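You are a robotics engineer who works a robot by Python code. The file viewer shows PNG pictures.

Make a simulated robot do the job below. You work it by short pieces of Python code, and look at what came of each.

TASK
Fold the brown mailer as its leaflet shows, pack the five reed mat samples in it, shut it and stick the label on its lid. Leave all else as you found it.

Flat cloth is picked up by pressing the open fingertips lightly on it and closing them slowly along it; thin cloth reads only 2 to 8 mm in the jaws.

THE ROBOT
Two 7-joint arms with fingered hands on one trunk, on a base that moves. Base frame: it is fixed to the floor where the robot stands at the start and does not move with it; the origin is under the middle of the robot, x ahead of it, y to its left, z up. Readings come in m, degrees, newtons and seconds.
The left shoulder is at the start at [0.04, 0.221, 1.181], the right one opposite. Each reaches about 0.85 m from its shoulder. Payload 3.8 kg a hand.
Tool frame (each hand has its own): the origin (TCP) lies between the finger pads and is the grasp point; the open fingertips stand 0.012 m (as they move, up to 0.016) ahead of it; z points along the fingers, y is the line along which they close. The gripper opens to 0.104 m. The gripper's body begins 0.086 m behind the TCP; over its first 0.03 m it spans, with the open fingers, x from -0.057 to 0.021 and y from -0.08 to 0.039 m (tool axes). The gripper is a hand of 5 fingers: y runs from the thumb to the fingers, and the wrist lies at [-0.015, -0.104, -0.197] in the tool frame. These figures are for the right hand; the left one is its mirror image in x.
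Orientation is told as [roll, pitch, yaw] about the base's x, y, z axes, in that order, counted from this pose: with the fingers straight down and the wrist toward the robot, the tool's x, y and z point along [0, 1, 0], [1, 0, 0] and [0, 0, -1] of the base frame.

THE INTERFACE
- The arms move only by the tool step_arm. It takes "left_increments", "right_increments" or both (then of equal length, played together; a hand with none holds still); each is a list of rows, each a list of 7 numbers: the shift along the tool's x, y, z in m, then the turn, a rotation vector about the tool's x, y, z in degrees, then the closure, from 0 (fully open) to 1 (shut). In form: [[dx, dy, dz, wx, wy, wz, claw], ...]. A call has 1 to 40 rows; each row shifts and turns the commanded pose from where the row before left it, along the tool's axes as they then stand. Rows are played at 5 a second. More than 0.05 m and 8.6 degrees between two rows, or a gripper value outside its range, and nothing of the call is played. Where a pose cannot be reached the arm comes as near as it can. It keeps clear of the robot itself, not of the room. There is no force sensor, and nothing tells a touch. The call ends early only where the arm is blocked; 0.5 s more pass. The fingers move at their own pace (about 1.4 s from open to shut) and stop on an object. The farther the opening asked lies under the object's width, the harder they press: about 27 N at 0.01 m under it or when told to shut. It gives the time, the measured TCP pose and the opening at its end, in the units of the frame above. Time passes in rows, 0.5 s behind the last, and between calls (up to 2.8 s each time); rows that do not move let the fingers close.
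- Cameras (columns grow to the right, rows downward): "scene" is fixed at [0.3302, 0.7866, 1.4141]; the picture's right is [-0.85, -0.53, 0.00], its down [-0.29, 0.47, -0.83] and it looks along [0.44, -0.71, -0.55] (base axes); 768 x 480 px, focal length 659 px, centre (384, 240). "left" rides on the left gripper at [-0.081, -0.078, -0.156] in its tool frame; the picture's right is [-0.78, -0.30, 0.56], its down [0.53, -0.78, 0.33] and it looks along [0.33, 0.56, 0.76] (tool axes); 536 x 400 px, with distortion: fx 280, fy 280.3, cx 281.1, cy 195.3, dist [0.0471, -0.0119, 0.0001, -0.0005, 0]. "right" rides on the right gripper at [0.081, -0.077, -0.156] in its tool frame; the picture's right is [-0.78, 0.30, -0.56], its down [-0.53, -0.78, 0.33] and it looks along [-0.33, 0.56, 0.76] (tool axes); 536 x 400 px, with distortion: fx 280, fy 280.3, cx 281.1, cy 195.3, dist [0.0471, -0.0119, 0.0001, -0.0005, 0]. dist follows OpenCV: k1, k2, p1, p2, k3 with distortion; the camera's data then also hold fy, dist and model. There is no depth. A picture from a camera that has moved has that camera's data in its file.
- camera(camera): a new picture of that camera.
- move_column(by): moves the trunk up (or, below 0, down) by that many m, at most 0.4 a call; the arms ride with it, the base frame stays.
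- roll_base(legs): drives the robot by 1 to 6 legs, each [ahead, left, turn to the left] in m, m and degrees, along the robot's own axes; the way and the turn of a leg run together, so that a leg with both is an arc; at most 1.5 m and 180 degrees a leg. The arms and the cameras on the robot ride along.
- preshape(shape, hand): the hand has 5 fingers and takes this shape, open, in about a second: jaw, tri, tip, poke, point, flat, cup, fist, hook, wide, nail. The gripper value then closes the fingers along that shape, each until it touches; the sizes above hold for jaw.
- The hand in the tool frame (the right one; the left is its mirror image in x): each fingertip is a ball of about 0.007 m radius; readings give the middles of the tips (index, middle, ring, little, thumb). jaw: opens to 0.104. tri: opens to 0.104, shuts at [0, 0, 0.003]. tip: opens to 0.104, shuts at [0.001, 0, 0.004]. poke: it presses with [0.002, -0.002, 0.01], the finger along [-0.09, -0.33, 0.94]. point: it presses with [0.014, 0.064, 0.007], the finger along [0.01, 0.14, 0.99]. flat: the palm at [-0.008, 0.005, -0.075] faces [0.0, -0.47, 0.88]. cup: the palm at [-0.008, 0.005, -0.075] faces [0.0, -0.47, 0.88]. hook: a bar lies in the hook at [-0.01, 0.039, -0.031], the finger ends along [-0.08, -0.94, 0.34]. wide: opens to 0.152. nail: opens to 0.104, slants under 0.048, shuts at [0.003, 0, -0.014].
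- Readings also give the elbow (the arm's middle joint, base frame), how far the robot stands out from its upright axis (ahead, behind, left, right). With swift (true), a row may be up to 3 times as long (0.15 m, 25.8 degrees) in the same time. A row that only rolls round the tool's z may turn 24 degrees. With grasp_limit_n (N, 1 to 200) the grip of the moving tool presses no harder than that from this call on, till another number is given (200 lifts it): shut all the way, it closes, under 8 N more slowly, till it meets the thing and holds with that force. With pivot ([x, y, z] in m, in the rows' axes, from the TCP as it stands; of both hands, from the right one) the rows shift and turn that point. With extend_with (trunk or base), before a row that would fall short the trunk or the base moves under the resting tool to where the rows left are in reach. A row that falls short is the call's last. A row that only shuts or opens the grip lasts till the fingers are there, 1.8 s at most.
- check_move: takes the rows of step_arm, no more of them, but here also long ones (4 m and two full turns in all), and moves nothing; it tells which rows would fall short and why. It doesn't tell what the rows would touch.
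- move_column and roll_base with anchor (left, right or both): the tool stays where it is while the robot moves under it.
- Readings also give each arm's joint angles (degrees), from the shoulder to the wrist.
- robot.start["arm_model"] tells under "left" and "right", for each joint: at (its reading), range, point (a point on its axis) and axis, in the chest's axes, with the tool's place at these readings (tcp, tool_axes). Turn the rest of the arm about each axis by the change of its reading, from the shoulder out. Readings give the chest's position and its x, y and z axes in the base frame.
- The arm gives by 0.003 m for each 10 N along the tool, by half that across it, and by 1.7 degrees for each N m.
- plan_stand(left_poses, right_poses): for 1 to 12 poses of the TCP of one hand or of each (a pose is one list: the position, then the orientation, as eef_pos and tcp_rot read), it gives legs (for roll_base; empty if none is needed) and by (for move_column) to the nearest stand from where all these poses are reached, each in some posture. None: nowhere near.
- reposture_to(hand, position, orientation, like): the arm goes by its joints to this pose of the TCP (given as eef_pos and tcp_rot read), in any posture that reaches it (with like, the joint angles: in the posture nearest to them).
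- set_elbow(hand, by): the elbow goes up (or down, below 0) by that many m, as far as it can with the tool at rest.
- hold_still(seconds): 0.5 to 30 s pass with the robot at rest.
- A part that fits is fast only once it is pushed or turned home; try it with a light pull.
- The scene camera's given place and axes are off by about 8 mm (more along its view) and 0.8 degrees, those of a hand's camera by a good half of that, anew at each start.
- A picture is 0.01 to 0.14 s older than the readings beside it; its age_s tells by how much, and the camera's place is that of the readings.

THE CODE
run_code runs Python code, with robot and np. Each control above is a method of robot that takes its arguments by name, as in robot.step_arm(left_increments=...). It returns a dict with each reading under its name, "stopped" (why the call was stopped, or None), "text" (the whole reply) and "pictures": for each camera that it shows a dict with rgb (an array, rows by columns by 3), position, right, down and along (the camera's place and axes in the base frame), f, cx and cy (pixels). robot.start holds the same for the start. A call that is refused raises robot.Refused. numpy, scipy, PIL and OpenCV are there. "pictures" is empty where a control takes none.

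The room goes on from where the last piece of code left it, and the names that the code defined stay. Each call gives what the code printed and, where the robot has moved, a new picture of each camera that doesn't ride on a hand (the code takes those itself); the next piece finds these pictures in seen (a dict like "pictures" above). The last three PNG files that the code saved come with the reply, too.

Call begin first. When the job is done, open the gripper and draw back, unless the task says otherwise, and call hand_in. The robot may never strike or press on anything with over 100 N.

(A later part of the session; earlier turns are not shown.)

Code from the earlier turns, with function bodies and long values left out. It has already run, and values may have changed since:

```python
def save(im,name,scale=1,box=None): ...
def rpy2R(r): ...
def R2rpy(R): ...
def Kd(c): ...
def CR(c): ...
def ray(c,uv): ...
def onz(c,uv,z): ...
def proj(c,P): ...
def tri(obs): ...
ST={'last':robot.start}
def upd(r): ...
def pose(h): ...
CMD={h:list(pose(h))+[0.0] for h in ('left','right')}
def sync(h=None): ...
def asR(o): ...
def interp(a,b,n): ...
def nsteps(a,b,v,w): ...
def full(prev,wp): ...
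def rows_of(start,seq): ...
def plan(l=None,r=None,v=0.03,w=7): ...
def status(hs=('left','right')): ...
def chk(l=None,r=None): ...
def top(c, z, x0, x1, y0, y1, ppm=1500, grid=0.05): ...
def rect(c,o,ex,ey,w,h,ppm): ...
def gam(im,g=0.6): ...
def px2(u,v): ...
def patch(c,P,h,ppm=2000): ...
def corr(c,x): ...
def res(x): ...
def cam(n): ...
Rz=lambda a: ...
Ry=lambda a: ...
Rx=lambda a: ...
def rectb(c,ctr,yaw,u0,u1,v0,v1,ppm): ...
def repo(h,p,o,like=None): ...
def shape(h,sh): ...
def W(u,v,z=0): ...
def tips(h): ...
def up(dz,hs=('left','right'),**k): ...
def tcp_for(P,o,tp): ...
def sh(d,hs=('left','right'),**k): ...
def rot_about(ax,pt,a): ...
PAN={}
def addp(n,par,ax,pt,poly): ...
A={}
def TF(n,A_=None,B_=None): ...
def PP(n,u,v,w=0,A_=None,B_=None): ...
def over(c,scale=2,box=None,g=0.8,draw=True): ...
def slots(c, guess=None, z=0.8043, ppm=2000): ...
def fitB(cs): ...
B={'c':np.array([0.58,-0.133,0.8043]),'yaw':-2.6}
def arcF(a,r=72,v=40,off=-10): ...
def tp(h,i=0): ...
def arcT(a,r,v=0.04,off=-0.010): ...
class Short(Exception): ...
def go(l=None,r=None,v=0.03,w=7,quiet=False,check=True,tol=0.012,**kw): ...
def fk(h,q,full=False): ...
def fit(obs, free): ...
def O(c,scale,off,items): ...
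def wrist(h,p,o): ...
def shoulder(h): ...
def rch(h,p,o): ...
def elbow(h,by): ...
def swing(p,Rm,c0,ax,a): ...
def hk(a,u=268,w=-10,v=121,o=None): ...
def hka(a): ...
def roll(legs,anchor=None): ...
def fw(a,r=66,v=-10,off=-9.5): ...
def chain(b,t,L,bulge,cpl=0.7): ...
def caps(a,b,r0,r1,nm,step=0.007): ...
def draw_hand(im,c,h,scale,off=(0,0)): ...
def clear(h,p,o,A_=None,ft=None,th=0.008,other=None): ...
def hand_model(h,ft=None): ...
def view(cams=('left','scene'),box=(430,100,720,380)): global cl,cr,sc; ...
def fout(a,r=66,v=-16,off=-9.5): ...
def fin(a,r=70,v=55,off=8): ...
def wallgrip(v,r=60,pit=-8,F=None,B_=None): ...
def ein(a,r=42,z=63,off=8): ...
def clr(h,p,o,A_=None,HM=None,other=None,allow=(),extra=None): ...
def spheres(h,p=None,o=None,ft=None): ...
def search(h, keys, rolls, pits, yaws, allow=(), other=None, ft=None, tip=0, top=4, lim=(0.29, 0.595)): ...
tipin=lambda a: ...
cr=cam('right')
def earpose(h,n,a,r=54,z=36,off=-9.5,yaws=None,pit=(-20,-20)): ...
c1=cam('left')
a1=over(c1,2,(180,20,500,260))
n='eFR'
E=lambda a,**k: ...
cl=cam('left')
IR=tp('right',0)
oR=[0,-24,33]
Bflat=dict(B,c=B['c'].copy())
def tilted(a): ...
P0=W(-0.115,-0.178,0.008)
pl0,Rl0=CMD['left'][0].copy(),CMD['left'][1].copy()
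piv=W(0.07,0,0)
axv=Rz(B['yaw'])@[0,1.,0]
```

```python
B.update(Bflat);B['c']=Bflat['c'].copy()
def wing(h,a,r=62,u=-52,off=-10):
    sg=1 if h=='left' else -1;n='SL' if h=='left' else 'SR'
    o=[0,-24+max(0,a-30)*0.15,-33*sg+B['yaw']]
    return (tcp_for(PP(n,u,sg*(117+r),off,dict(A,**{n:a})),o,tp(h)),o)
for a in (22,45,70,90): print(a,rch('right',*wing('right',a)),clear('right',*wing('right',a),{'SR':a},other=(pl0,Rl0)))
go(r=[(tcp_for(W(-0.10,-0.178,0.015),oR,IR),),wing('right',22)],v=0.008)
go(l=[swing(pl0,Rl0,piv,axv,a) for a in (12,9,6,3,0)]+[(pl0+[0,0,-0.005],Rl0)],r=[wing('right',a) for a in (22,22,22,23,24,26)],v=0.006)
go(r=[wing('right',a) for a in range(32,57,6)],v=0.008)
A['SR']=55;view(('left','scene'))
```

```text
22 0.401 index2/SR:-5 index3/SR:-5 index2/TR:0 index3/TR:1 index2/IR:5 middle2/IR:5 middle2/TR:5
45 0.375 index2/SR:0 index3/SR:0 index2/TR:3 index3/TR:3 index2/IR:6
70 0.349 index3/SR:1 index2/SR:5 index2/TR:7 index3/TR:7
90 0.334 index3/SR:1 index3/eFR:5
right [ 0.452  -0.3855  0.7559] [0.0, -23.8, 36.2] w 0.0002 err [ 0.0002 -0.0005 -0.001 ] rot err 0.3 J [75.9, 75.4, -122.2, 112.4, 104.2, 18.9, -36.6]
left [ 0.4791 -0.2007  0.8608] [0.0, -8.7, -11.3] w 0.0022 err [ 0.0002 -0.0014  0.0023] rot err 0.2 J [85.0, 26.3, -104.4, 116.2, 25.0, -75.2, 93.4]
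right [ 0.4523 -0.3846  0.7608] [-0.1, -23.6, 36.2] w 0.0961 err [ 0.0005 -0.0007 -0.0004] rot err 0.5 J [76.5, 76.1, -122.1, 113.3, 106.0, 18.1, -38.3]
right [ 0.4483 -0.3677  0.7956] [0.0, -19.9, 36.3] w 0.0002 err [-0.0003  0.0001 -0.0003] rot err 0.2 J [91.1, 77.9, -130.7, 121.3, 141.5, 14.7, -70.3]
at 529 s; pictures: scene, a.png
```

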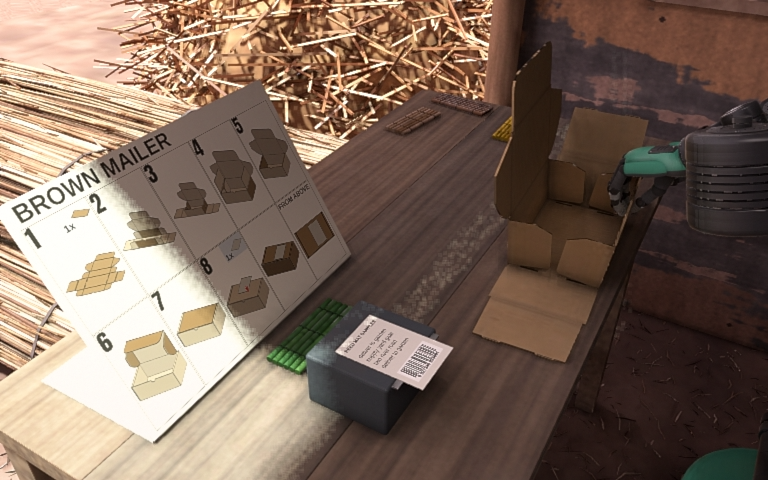

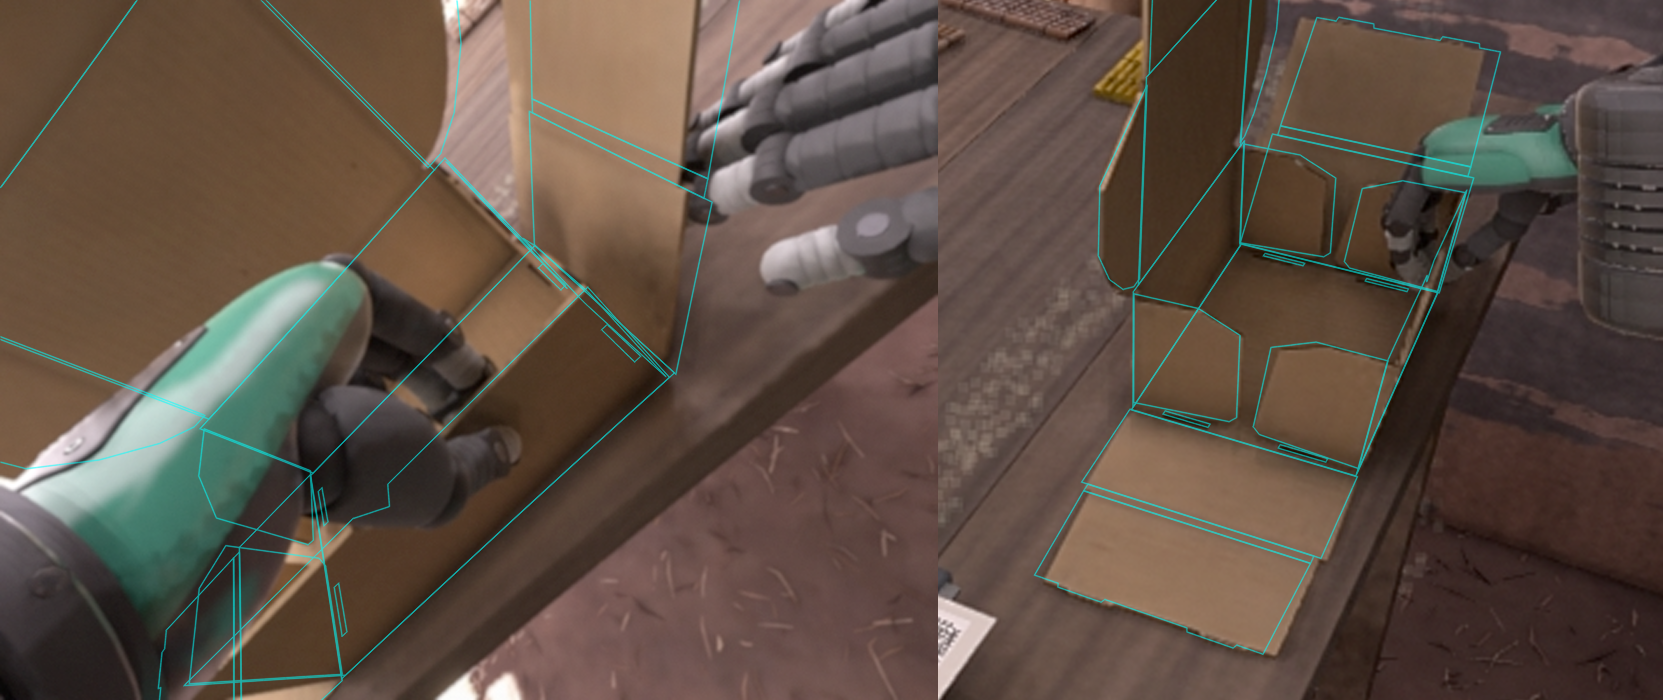

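```python
B['yaw']=4.8;B['c'][1]+=0.002
sh([0,0,-0.003],('left',),quiet=True)
go(r=[wing('right',a,u=-48) for a in range(60,94,4)],v=0.006)
A['SR']=90;view(('left','scene'))
upd(robot.hold_still(seconds=12));status()
```

```text
Traceback (most recent call last):
  File "code85", line 4, in <module>
    go(r=[wing('right',a,u=-48) for a in range(60,94,4)],v=0.006)
    ~~^^^^^^^^^^^^^^^^^^^^^^^^^^^^^^^^^^^^^^^^^^^^^^^^^^^^^^^^^^^
  File "code22", line 9, in go
    if 'every row is in reach' not in t: raise Short(t[:900])
                                         ^^^^^^^^^^^^^^^^^^^^
Short: right hand would fall short: row 10 (row 10: joint 3, 5 at its end (1 is at the shoulder); short by 0.005 m and 1.0 degrees; another posture of the arm reaches the last pose; with extend_with the robot looks for a place from which the rows are in reach)
right fingertips at the last pose, as now bent (base frame): [[0.514, -0.275, 0.866], [0.535, -0.286, 0.864], [0.542, -0.309, 0.866], [0.536, -0.341, 0.872], [0.46, -0.28, 0.877]]
at 530 s; pictures: scene
```

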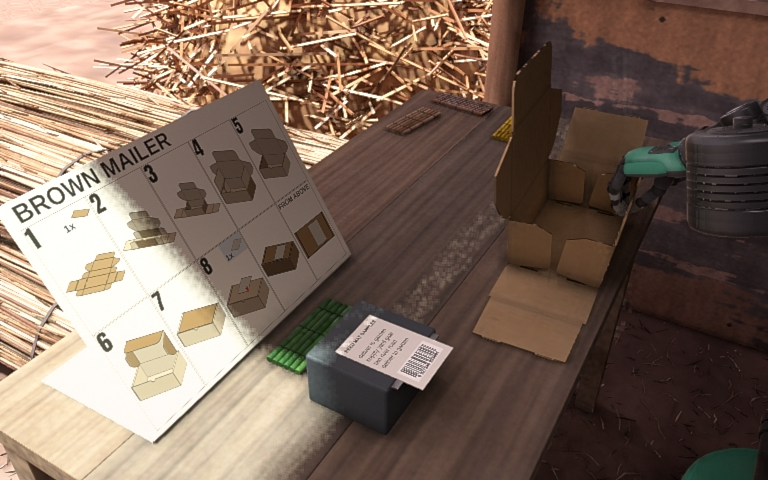

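```python
def ok(l=None,r=None,v=0.03,w=7):
    seq=plan(l,r,v,w)
    N=len(next(iter(seq.values())))
    if N>40:
        idx=np.unique(np.linspace(0,N-1,40).astype(int));seq={h:[seq[h][i] for i in idx] for h in seq}
    return 'every row is in reach' in robot.check_move(**{h+'_increments':rows_of(CMD[h],seq[h]) for h in seq})['text']
def wing2(a,pit,yw,r=62,u=-48,off=-10):
    t=(a-56)/36;o=[0,-20+(pit+20)*t,36.3+(yw-36.3)*t]
    return (tcp_for(PP('SR',u,-(117+r),off,dict(A,SR=a)),o,tp('right')),o)
good=None
for pit,yw in [(-20,36),(-24,36),(-24,28),(-20,28),(-24,44),(-16,44)]:
    path=[wing2(a,pit,yw) for a in range(60,94,4)]
    k=ok(r=path,v=0.006);print(pit,yw,k,clear('right',*path[-1],{'SR':90},other=pose('left')))
    if k and good is None: good=path
if good:
    go(r=good,v=0.006)
    A['SR']=90;view(('left','scene'))
    upd(robot.hold_still(seconds=12));status()
```

```text
-20 36 True index3/SR:-2 index3/eFR:3 index2/SR:7
-24 36 True index3/SR:-2 index3/eFR:3 index2/SR:7
-24 28 True index3/SR:-2 index3/eFR:3 index2/SR:5
-20 28 True index3/SR:-2 index3/eFR:3 index2/SR:5
-24 44 True index3/SR:-2 index3/eFR:3
-16 44 True index3/SR:-2 index3/eFR:3
right [ 0.452  -0.3319  0.8105] [0.1, -20.0, 35.9] w 0.0958 err [-0.      0.0003  0.0003] rot err 0.1 J [96.7, 72.4, -134.9, 124.5, 152.6, 21.2, -76.7]
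left [ 0.4773 -0.201   0.861 ] [0.0, -8.8, -11.2] w 0.0022 err [-0.0016 -0.0017  0.0055] rot err 0.3 J [84.8, 26.3, -104.4, 116.2, 24.8, -75.4, 93.6]
right [ 0.4524 -0.333   0.8094] [0.1, -19.9, 36.0] w 0.0958 err [ 0.0004 -0.0008 -0.0008] rot err 0.1 J [96.6, 72.2, -134.8, 124.3, 152.6, 21.1, -76.7]
at 545 s; pictures: scene, a.png
```

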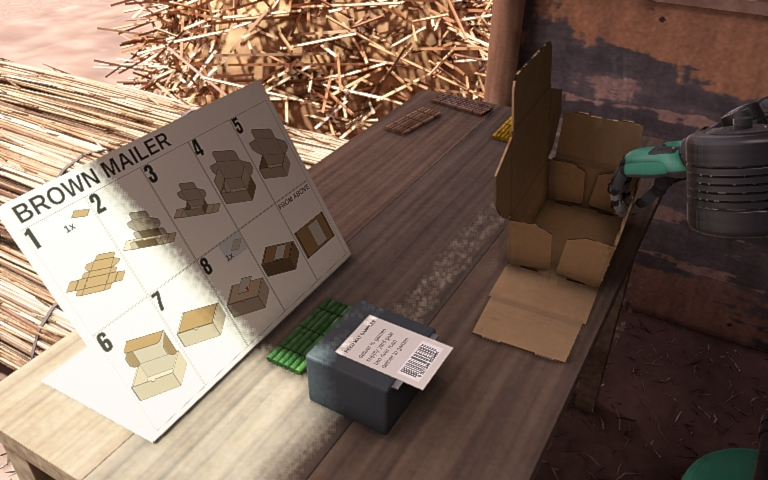

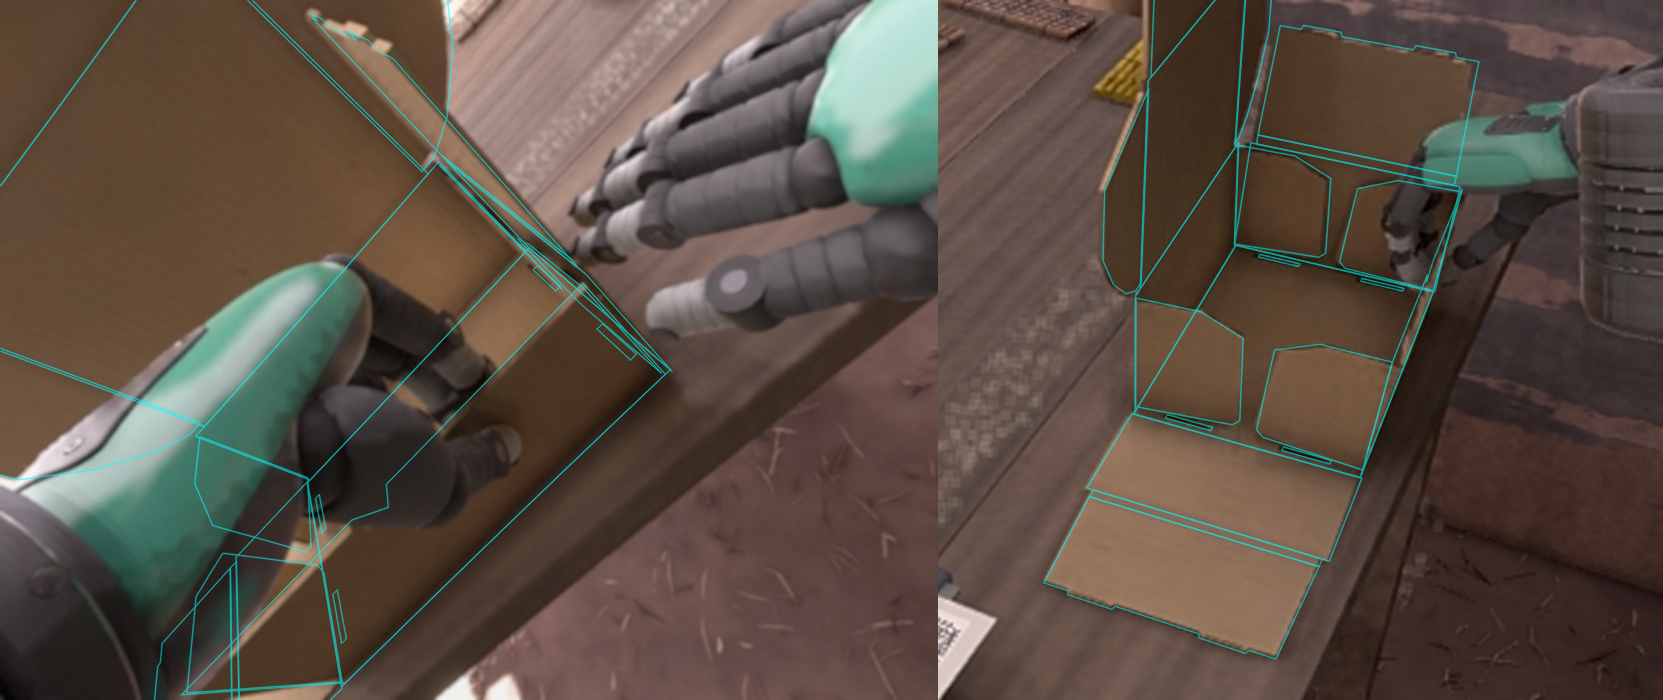

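```python
upd(robot.hold_still(seconds=15))
go(r=[wing2(a,-20,36) for a in (85,75,65,56)]+[(wing2(56,-20,36)[0]+[-0.05,-0.02,0.0],)],v=0.012)
A['SR']=70
c1=cam('left')
go(l=[(CMD['left'][0]+[0,0,0.005],)],v=0.004,quiet=True)
go(l=[(None,None,0.6)],quiet=True)
go(l=[(CMD['left'][0]+[0,0,0.06],),([0.47,0.0,0.925],[0,-8,-30]),([0.45,0.10,0.90],[0,-15,-45])],v=0.03)
shape('left','flat')
repo('right',[0.40,-0.36,0.93],[0,-10,20],[45,60,-45,130,55,-70,25])
shape('right','jaw')
cl=cam('left');cr=cam('right');sc=cam('scene')
save(np.hstack([over(c1,1.3,(200,0,536,400)),over(cl,1.3),over(cr,1.3)]),'a.png')
```

```text
right [ 0.4055 -0.387   0.7962] [-0.1, -20.0, 36.1] w 0.0 err [ 0.     -0.0009  0.001 ] rot err 0.3 J [87.1, 87.5, -129.9, 126.5, 132.3, 13.0, -68.2]
left [0.4484 0.1    0.8976] [-0.1, -15.2, -45.1] w 0.0421 err [-0.0016  0.     -0.0024] rot err 0.3 J [93.3, 95.5, -109.1, 123.8, 108.6, -23.6, -38.0]
Traceback (most recent call last):
  File "code87", line 10, in <module>
    repo('right',[0.40,-0.36,0.93],[0,-10,20],[45,60,-45,130,55,-70,25])
    ~~~~^^^^^^^^^^^^^^^^^^^^^^^^^^^^^^^^^^^^^^^^^^^^^^^^^^^^^^^^^^^^^^^^
  File "code11", line 6, in repo
    r_=upd(robot.reposture_to(**kw));CMD[h][0]=np.array(p,float);CMD[h][1]=asR(o)
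           ~~~~~~~~~~~~~~~~~~^^^^^^
Refused: it found no way there; nothing moved
at 568 s; pictures: scene
```

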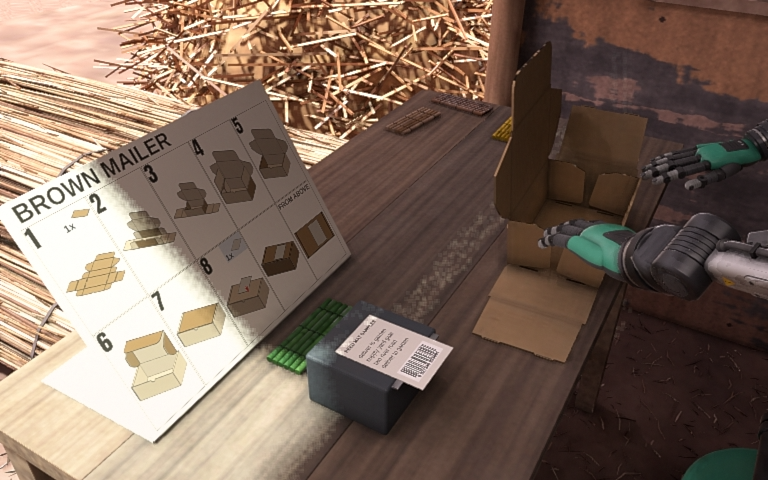

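```python
elbow('right',-0.15)
shape('right','jaw')
go(r=[([0.41,-0.36,0.86],[0,-15,30],0.6),([0.42,-0.22,0.91],[0,-10,15]),([0.45,-0.12,0.925],[0,-8,10])],v=0.03)
cl=cam('left');cr=cam('right');sc=cam('scene')
save(np.hstack([over(c1,1.3,(200,0,536,400)),over(cl,1.3),over(cr,1.3)]),'a.png')
```

```text
None [0.084, -0.677, 1.1336]
right [ 0.4079 -0.3869  0.7943] [0.0, -19.8, 36.2] w 0.0 err [ 0.0024 -0.0008 -0.0009] rot err 0.2 J [109.7, 93.3, -147.9, 130.6, 154.0, 9.9, -91.6]
Traceback (most recent call last):
  File "code88", line 4, in <module>
    go(r=[([0.41,-0.36,0.86],[0,-15,30],0.6),([0.42,-0.22,0.91],[0,-10,15]),([0.45,-0.12,0.925],[0,-8,10])],v=0.03)
    ~~^^^^^^^^^^^^^^^^^^^^^^^^^^^^^^^^^^^^^^^^^^^^^^^^^^^^^^^^^^^^^^^^^^^^^^^^^^^^^^^^^^^^^^^^^^^^^^^^^^^^^^^^^^^^^
  File "code22", line 9, in go
    if 'every row is in reach' not in t: raise Short(t[:900])
                                         ^^^^^^^^^^^^^^^^^^^^
Short: right hand would fall short: row 4, 5, 6, 7, 8, 9, 10, 11, 12 (row 4: joint 4, 5 at its end (1 is at the shoulder); short by 0.015 m and 2.0 degrees; another posture of the arm reaches the last pose; with extend_with the robot looks for a place from which the rows are in reach)
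right fingertips at the last pose, as now bent (base frame): [[0.508, -0.104, 0.931], [0.513, -0.12, 0.929], [0.518, -0.137, 0.935], [0.516, -0.154, 0.955], [0.399, -0.121, 0.914]]
at 572 s; pictures: scene
```

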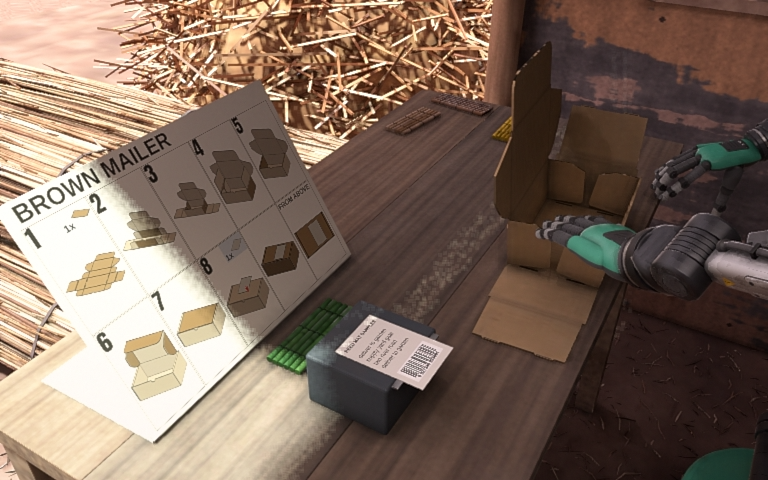

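```python
roll([[-0.08,0,0]])
go(r=[([0.36,-0.42,0.86],[0,-10,45],0.6)])
def tryrepo(h,cands):
    for p,o,like in cands:
        try: repo(h,p,o,like);return True
        except robot.Refused as e: print('refused',p,o,e)
    return False
tryrepo('right',[([0.38,-0.36,0.95],[0,-5,20],[45,60,-45,125,55,-70,25]),([0.40,-0.42,0.95],[0,-5,45],[45,75,-50,120,85,-45,-10]),([0.40,-0.42,0.95],[0,-5,45],None)])
```

```text
roll None [-0.0479, -0.1665, 0.0]
left [0.372  0.0991 0.8984] [-0.2, -15.1, -45.1] w 0.0957 err [0. 0. 0.] rot err 0.0 J [69.8, 97.7, -82.3, 126.3, 111.5, -24.0, -37.6]
right [ 0.3279 -0.3866  0.7939] [0.1, -19.8, 36.2] w 0.0973 err [0. 0. 0.] rot err 0.0 J [109.6, 93.2, -147.8, 130.5, 153.4, 9.9, -91.0]
right [ 0.36   -0.418   0.8567] [0.4, -9.6, 44.7] w 0.0417 err [ 0.      0.002  -0.0033] rot err 0.6 J [119.8, 85.3, -147.7, 120.0, 93.6, -15.5, -23.2]
right [ 0.381  -0.3595  0.9489] [0.0, -5.0, 19.8] w 0.0413 err [ 0.001   0.0005 -0.0011] rot err 0.2 J [34.6, 74.6, -40.9, 134.9, 47.5, -58.3, 40.9]
at 582 s; pictures: scene
```

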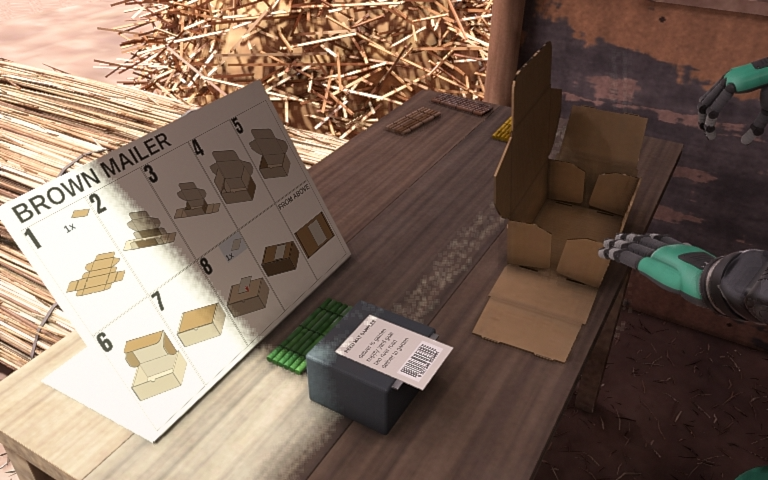

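```python
def wallgrip(h,v,r=60,pit=-8,F=None):
    AA=dict(A,F=A['F'] if F is None else F)
    return (PP('F',-70-r,v,-1.2,AA),[0,pit,B['yaw']+(11 if h=='right' else -11)])
g=wallgrip('right',48)
go(r=[([0.41,-0.18,0.93],[0,-8,15]),(g[0]+[0,0,0.05],g[1])],v=0.03)
cl=cam('left');cr=cam('right');sc=cam('scene')
save(np.hstack([over(cl,1.6),over(cr,1.6)]),'a.png')
```

```text
right [ 0.4717 -0.1034  0.9144] [-0.1, -8.1, 15.7] w 0.0413 err [-0.0005  0.0001  0.0002] rot err 0.2 J [53.2, 15.9, -62.2, 100.7, 16.0, -78.7, 50.8]
at 584 s; pictures: scene, a.png
```

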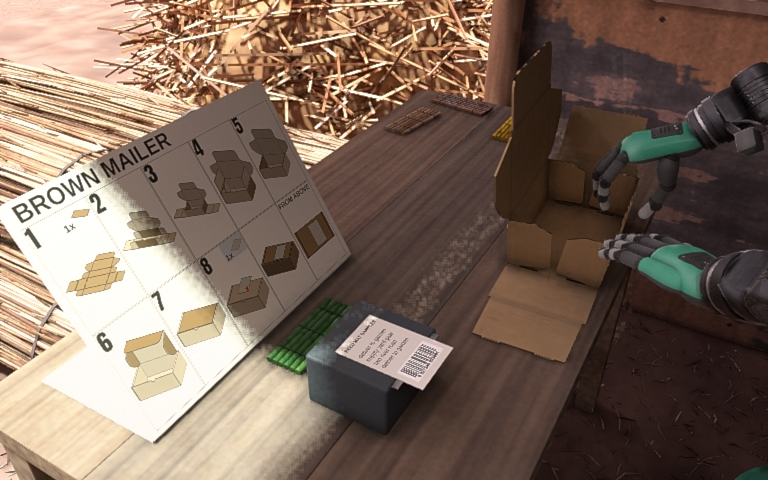

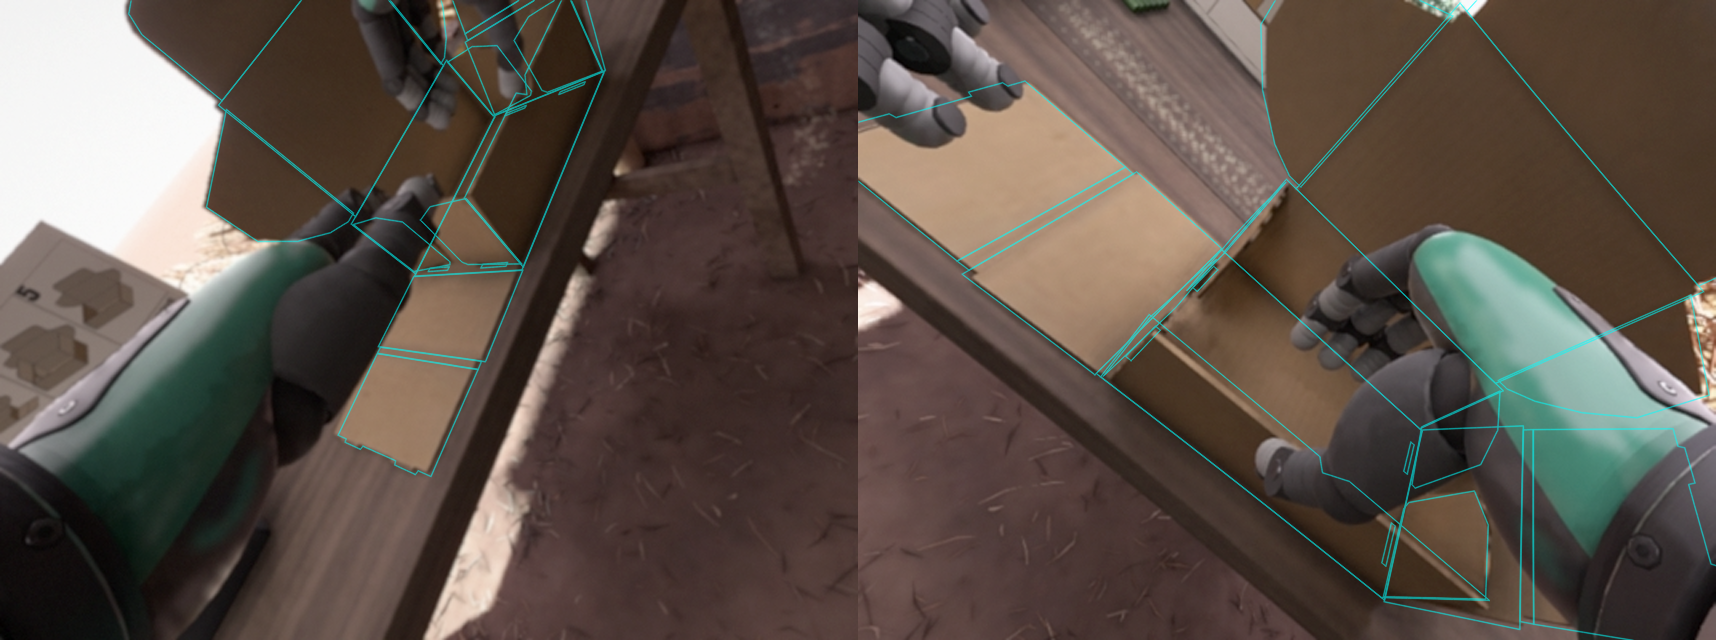

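```python
A['F']=86
g=wallgrip('right',48)
go(r=[g],v=0.015,quiet=True)
go(r=[(None,None,0.85),(None,None,1.0)],grasp_limit_n=22)
g=wallgrip('right',48,F=88);go(r=[g],quiet=True)
IL=tp('left');oL=[0,-24,-33+B['yaw']];print(ST['last']['left_fingertips'])
P0=W(-0.118,0.178,0.015)
tryrepo('left',[(tcp_for(P0+[-0.02,0.03,0.07],oL,IL),oL,[15,50,-50,120,0,-45,45])])
go(l=[(tcp_for(P0,oL,IL),)],v=0.02)
Bflat=dict(B,c=B['c'].copy())
pr0,Rr0_=CMD['right'][0].copy(),CMD['right'][1].copy()
piv=W(0.07,0,0);axv=Rz(B['yaw'])@[0,1.,0]
go(r=[swing(pr0,Rr0_,piv,axv,a) for a in (3,6,9,12,15)],v=0.008)
B.update(tilted(15));view(('right','scene'))
B.update(Bflat);B['c']=Bflat['c'].copy()
```

```text
right [ 0.4713 -0.1042  0.8645] [-0.1, -8.1, 15.7] w 0.0025 err [ 0.0013 -0.0005  0.0004] rot err 0.2 J [50.0, 16.5, -64.1, 98.8, 12.3, -74.2, 52.2]
[[-0.0112, 0.0959, -0.025], [0.0106, 0.1058, -0.0193], [0.0332, 0.0981, -0.0247], [0.055, 0.0756, -0.0361], [-0.0405, 0.0564, -0.0468]]
left [0.3346 0.0988 0.829 ] [-0.3, -24.2, -28.3] w 0.0957 err [0.0009 0.     0.0015] rot err 0.4 J [-43.3, 56.4, 14.9, 127.6, 64.0, -15.3, -17.3]
left [0.3552 0.069  0.7574] [-0.2, -24.1, -27.9] w 0.0957 err [ 0.0015  0.0002 -0.0001] rot err 0.3 J [-25.9, 48.1, -4.0, 117.5, 53.9, -15.4, -17.8]
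right [ 0.493  -0.1022  0.8997] [2.7, 6.4, 15.9] w 0.0002 err [ 0.0006 -0.0004  0.0004] rot err 0.4 J [59.7, 9.2, -56.9, 85.8, 31.1, -84.1, 42.3]
at 598 s; pictures: scene, a.png
```

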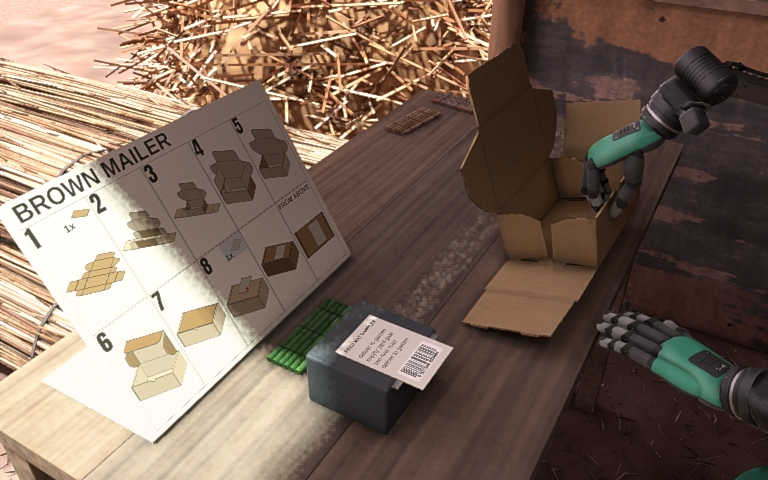

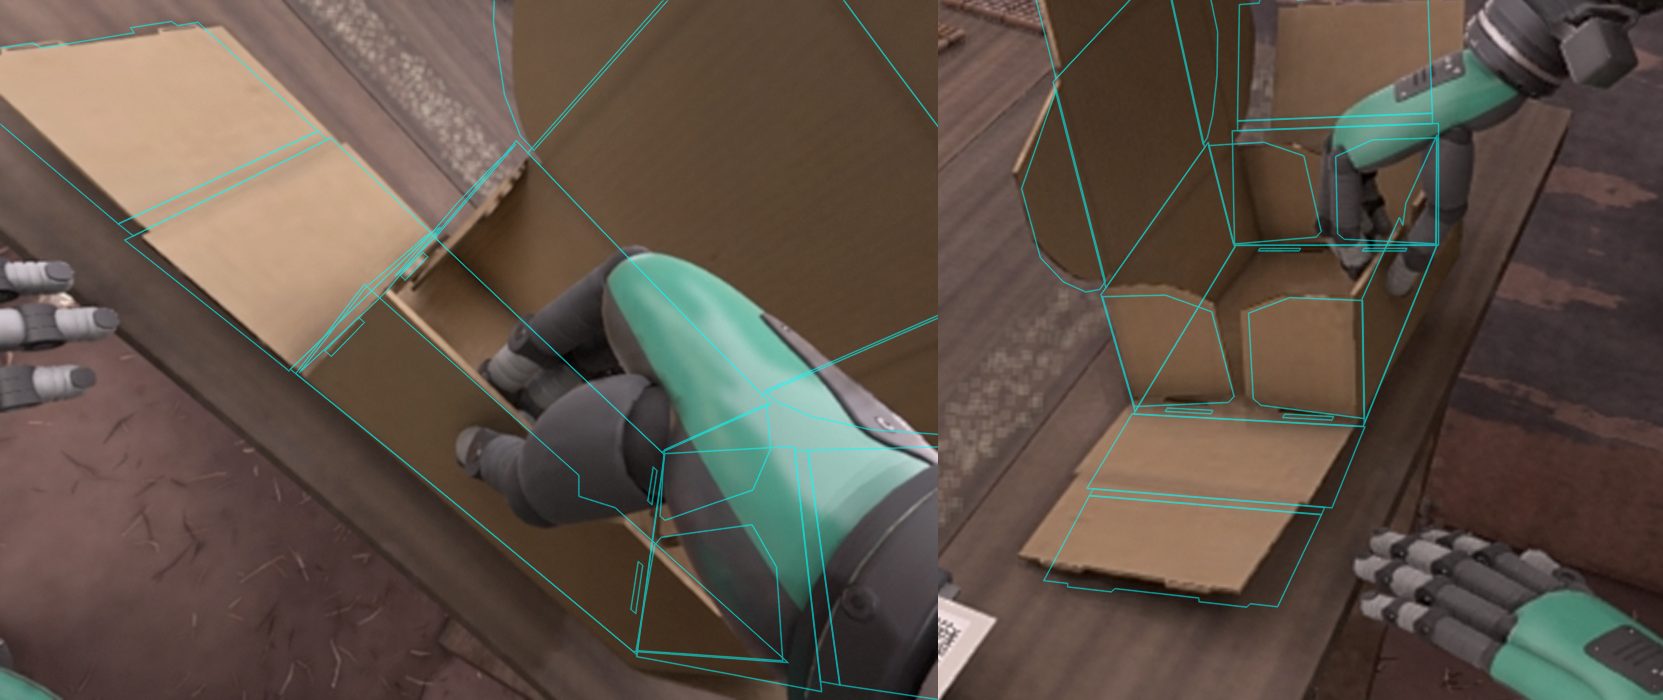

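```python
B.update(tilted(15))
ob=O(cr,1.75,(0,0),[('SL',-71,200,143,237),('SL',71,200,347,143),('IL',64,289,219,27),('F',-153,114,388,291),('base',-71.5,114,303,373)])
ob+=O(sc,2.5,(430,100),[('IL',64,289,1019-938,556),('IL',-64,289,1240-938,592),('SL',71,200,1076-938,473),('IR',64,-289,1279-938,9),('DL',255,179,1014-938,175)])
fit(ob,['x','y','z','yaw','pitch','F','SR'])
pv=PP('base',70,0);print(pv)
B.update(pitch=0,c=np.array([*(pv-Rz(B['yaw'])@[0.07,0,0])[:2],0.8043]));print(B)
def wing(h,a,r=62,u=-50,off=-10):
    sg=1 if h=='left' else -1;n='SL' if h=='left' else 'SR'
    o=[0,-24+min(4,max(0,a-30)*0.15),-33*sg+B['yaw']]
    return (tcp_for(PP(n,u,sg*(117+r),off,dict(A,**{n:a})),o,tp(h)),o)
go(l=[(tcp_for(W(-0.10,0.178,0.015),oL,IL),),wing('left',22)],v=0.008)
go(r=[swing(pr0,Rr0_,piv,axv,a) for a in (12,9,6,3,0)]+[(pr0+[0,0,-0.007],Rr0_)],l=[wing('left',a) for a in (22,22,22,23,24,26)],v=0.006)
go(l=[wing('left',a) for a in range(32,57,6)],v=0.008)
A['SL']=55;view(('right','scene'))
```

```text
{'x': 54.99, 'y': -15.14, 'z': 82.37, 'yaw': 2.28, 'pitch': 15.1, 'F': 87.46, 'SR': 53.93} res [2.  1.6 3.9 5.9 1.1 5.7 7.5 2.3 0.7 2.2]
[ 0.6175 -0.1487  0.8054]
{'c': array([ 0.5475, -0.1515,  0.8043]), 'yaw': 2.283182506289563, 'pitch': 0, 'roll': 0}
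left [0.4293 0.0736 0.7563] [-0.1, -23.8, -30.7] w 0.0957 err [-0.0003 -0.0002 -0.0001] rot err 0.2 J [-2.4, 53.2, -19.7, 104.2, 68.6, -16.2, -25.3]
left [0.4286 0.0737 0.7602] [0.1, -23.7, -30.8] w 0.0957 err [-0.001   0.001  -0.0004] rot err 0.3 J [-2.7, 52.9, -18.8, 104.9, 66.9, -17.2, -23.8]
right [ 0.4712 -0.1034  0.8625] [0.1, -8.5, 15.7] w 0.0001 err [-0.0009  0.0001  0.0053] rot err 0.5 J [50.2, 16.3, -63.6, 99.2, 12.1, -74.5, 51.9]
left [0.4265 0.0585 0.7945] [-0.3, -20.1, -30.4] w 0.0 err [-0.0004  0.0009 -0.0008] rot err 0.4 J [-3.4, 50.0, -13.0, 112.5, 53.8, -29.8, -11.0]
at 606 s; pictures: scene, a.png
```

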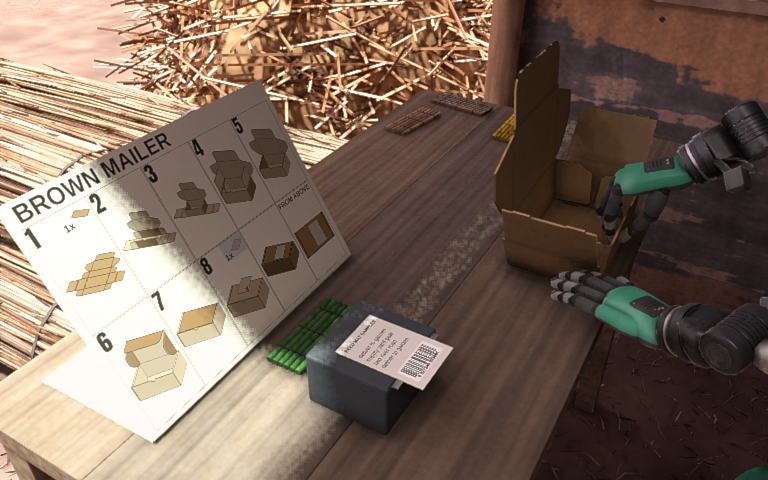

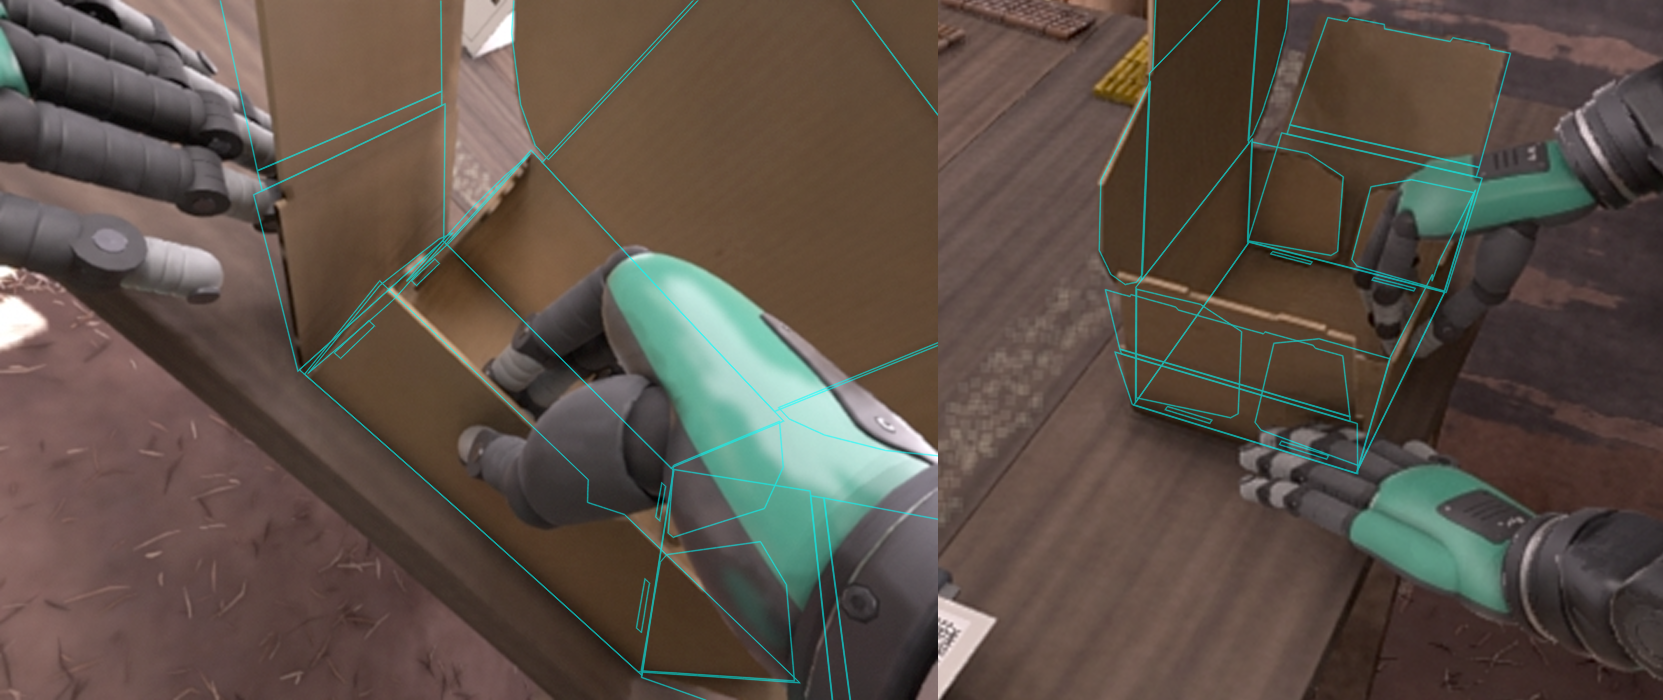

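```python
status()
print(A); print(B)
import inspect
view(['left','right','scene'])
```

```text
left [0.4265 0.0585 0.7945] [-0.3, -20.1, -30.4] w 0.0 err [-0.0004  0.0009 -0.0008] rot err 0.4 J [-3.4, 50.0, -13.0, 112.5, 53.8, -29.8, -11.0]
right [ 0.4713 -0.1034  0.8621] [0.0, -8.4, 15.9] w 0.0014 err [-0.0008  0.0001  0.0049] rot err 0.4 J [50.2, 16.3, -63.6, 99.1, 12.2, -74.5, 51.8]
{'F': 87.4648717333266, 'K': 83.90970931910535, 'lid': 1.7680858710243679, 'SL': 55, 'DL': 0.7119077872415422, 'eKL': 90, 'eFL': 92, 'eKR': 92, 'eFR': 91, 'SR': 53.92699623457532}
{'c': array([ 0.5475, -0.1515,  0.8043]), 'yaw': 2.283182506289563, 'pitch': 0, 'roll': 0}
at 606 s; pictures: none, as the robot has not moved
```

View /tmp/a.png

```text
The path /tmp/a.png does not exist. Please provide a valid path.
```

```python
import os
print(os.getcwd(), os.listdir('.')[:20])
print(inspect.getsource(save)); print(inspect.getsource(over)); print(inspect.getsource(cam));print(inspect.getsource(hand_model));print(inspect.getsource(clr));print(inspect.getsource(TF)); print(PAN)
sc=cam('scene'); save(over(sc,2.5,(430,100,720,380)),'b.png')
```

```text
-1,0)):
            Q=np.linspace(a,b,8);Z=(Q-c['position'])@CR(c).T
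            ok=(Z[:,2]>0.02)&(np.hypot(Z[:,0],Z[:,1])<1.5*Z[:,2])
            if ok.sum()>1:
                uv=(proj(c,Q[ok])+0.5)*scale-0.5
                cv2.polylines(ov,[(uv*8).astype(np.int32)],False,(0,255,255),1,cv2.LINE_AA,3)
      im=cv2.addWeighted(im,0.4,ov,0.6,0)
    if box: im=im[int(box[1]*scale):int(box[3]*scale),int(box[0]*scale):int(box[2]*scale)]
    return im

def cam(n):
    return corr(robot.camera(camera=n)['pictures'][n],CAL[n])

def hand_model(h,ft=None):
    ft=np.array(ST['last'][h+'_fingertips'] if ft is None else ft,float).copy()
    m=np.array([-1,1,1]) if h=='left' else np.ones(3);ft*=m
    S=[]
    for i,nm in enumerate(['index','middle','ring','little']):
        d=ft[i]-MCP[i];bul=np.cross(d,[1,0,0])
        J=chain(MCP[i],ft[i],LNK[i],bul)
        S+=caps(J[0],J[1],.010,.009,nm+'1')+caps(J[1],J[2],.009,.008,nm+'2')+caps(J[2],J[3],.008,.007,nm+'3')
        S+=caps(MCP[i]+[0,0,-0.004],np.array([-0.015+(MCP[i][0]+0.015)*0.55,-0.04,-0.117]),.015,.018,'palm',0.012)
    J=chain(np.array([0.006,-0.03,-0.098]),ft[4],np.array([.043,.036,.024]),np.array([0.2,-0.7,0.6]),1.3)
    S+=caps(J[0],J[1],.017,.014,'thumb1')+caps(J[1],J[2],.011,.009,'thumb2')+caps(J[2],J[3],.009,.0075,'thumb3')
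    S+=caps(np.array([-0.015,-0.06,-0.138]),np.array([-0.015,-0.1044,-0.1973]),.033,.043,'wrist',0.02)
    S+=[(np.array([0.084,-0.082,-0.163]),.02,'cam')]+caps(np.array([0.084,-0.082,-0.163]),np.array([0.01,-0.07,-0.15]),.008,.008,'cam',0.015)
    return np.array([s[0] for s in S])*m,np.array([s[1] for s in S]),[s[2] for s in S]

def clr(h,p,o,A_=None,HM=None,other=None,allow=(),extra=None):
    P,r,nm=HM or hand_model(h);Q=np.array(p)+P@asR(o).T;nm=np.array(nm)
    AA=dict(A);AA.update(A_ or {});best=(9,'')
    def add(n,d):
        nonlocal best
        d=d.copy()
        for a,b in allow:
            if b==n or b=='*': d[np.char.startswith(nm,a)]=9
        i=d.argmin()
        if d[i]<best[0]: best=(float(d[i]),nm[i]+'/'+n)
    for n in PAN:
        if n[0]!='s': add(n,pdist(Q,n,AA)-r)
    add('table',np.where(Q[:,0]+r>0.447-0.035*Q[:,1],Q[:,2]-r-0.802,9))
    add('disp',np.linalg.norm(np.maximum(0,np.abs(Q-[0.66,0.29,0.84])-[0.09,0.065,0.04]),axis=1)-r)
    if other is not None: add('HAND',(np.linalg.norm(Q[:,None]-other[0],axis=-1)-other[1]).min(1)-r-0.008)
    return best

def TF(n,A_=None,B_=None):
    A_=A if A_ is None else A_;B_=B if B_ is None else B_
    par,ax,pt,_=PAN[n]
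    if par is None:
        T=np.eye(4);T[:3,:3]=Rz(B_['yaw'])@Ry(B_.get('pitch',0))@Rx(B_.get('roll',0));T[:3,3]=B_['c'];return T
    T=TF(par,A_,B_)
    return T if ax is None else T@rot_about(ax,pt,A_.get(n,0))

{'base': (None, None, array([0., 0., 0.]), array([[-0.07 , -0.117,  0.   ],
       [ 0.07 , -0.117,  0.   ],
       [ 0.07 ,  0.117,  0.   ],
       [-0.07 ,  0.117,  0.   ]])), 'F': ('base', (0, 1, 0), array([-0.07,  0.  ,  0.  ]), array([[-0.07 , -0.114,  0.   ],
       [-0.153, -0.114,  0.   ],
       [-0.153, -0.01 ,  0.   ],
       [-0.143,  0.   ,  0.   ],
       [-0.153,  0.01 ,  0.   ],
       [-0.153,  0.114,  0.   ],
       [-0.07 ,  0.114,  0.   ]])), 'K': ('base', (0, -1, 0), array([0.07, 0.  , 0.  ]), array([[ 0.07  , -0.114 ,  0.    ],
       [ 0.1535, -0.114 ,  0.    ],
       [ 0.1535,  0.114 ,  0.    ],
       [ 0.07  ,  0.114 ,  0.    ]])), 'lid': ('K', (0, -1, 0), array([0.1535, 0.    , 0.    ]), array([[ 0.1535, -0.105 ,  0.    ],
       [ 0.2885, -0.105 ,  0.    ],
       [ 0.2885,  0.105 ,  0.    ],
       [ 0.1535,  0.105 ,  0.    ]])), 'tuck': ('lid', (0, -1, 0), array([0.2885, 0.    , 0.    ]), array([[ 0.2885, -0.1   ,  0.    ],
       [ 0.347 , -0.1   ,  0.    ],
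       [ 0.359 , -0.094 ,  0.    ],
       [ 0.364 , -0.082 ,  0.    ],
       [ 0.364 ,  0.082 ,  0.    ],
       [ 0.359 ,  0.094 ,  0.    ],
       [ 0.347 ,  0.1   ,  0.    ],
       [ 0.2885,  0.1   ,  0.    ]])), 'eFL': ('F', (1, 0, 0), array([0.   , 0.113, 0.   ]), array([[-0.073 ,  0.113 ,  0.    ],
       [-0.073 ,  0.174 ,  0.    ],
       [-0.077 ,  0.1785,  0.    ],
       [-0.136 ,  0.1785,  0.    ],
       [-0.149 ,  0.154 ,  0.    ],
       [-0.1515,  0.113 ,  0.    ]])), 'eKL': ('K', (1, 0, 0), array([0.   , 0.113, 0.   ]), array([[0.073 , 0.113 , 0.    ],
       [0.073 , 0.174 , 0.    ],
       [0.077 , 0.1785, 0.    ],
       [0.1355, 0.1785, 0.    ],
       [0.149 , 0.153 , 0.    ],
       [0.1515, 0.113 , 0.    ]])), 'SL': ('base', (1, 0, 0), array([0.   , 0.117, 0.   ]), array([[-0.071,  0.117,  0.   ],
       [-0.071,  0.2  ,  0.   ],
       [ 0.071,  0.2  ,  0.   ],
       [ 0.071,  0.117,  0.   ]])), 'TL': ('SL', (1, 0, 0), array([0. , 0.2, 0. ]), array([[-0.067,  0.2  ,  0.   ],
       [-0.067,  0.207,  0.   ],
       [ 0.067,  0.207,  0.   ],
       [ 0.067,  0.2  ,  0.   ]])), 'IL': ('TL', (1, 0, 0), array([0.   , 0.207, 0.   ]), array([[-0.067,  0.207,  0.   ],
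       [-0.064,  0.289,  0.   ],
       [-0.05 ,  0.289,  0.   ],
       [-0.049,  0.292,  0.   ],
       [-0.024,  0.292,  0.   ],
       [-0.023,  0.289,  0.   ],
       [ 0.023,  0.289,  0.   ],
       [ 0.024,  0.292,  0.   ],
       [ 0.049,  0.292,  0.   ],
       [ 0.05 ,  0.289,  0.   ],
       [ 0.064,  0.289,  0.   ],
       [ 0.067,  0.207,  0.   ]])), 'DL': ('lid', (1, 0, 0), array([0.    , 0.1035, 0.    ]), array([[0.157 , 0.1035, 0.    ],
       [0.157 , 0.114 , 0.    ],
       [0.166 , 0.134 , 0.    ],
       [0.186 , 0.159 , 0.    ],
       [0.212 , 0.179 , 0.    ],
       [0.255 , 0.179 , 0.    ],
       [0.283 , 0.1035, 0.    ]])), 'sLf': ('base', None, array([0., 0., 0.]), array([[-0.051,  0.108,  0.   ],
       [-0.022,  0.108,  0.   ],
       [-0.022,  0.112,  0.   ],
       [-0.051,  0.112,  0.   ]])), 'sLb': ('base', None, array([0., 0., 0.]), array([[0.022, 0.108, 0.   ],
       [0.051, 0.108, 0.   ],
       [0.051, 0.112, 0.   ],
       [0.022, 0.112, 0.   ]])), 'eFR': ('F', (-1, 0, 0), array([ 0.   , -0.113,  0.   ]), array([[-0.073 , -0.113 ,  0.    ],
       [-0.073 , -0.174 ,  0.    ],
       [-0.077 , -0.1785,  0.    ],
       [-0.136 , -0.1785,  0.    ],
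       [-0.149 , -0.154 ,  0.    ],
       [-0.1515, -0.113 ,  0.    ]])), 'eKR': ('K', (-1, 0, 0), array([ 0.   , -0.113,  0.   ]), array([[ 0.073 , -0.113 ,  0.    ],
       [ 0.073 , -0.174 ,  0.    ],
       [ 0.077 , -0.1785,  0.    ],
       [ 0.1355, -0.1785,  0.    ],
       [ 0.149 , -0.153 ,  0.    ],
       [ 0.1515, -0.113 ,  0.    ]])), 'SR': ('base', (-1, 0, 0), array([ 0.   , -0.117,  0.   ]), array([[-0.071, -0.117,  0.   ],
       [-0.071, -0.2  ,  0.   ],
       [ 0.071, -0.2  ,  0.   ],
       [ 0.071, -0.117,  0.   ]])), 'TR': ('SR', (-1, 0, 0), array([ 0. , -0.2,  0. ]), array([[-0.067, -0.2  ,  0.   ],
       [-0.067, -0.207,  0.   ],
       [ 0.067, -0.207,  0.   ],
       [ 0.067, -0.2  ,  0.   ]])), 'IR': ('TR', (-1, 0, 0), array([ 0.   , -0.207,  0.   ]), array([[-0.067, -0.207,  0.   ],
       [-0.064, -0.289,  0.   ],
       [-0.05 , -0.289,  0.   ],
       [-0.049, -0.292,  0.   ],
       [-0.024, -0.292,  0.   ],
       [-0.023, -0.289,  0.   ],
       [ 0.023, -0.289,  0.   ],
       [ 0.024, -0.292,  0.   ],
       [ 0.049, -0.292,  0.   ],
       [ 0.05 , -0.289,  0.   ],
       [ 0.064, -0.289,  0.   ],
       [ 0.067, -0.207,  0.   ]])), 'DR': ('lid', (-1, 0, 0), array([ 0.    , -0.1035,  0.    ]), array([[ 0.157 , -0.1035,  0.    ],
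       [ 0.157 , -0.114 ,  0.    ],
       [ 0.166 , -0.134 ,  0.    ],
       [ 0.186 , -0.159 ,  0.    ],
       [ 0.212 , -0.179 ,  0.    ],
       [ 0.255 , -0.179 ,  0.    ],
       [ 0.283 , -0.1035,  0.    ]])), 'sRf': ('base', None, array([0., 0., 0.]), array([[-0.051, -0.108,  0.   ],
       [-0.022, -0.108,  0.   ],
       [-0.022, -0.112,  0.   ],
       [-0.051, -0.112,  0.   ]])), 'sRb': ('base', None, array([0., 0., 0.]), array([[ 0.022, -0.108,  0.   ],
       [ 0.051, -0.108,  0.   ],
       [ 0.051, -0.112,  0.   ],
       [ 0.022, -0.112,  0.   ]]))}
at 606 s; pictures: b.png
```

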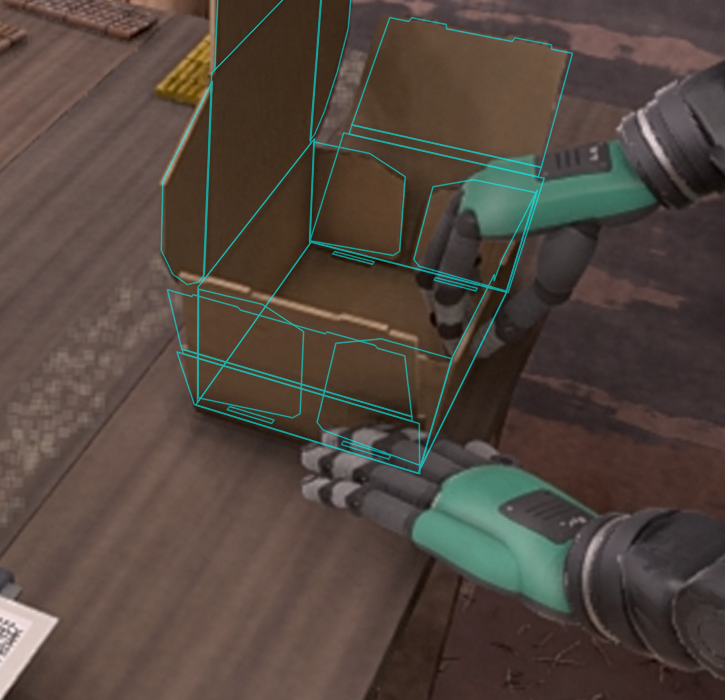

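```python
for a in (60,76,92):
    p,o=wing('left',a,u=-48); print(a,p.round(4),o,rch('left',p,o),clear('left',p,o,{'SL':a},other=pose('right')))
go(l=[wing('left',a,u=-48) for a in range(60,90,4)],v=0.006)
A['SL']=88
view(['left','right','scene'])
```

```text
60 [0.4285 0.0543 0.7961] [0, -20, -30.716817493710437] 0.396 index3/SL:1 index2/SL:2 index2/TL:3 index3/TL:3 index2/IL:6
76 [0.4291 0.0394 0.8051] [0, -20, -30.716817493710437] 0.388 index3/SL:1 index2/SL:6 index2/TL:7 index3/TL:7
92 [0.4298 0.0225 0.8097] [0, -20, -30.716817493710437] 0.383 index3/SL:1 index3/eFL:3
left [0.4298 0.027  0.8097] [-0.3, -20.1, -30.4] w 0.0 err [0.0002 0.0001 0.0007] rot err 0.4 J [-1.0, 45.2, -14.1, 115.4, 45.9, -35.2, -5.8]
at 608 s; pictures: scene
```

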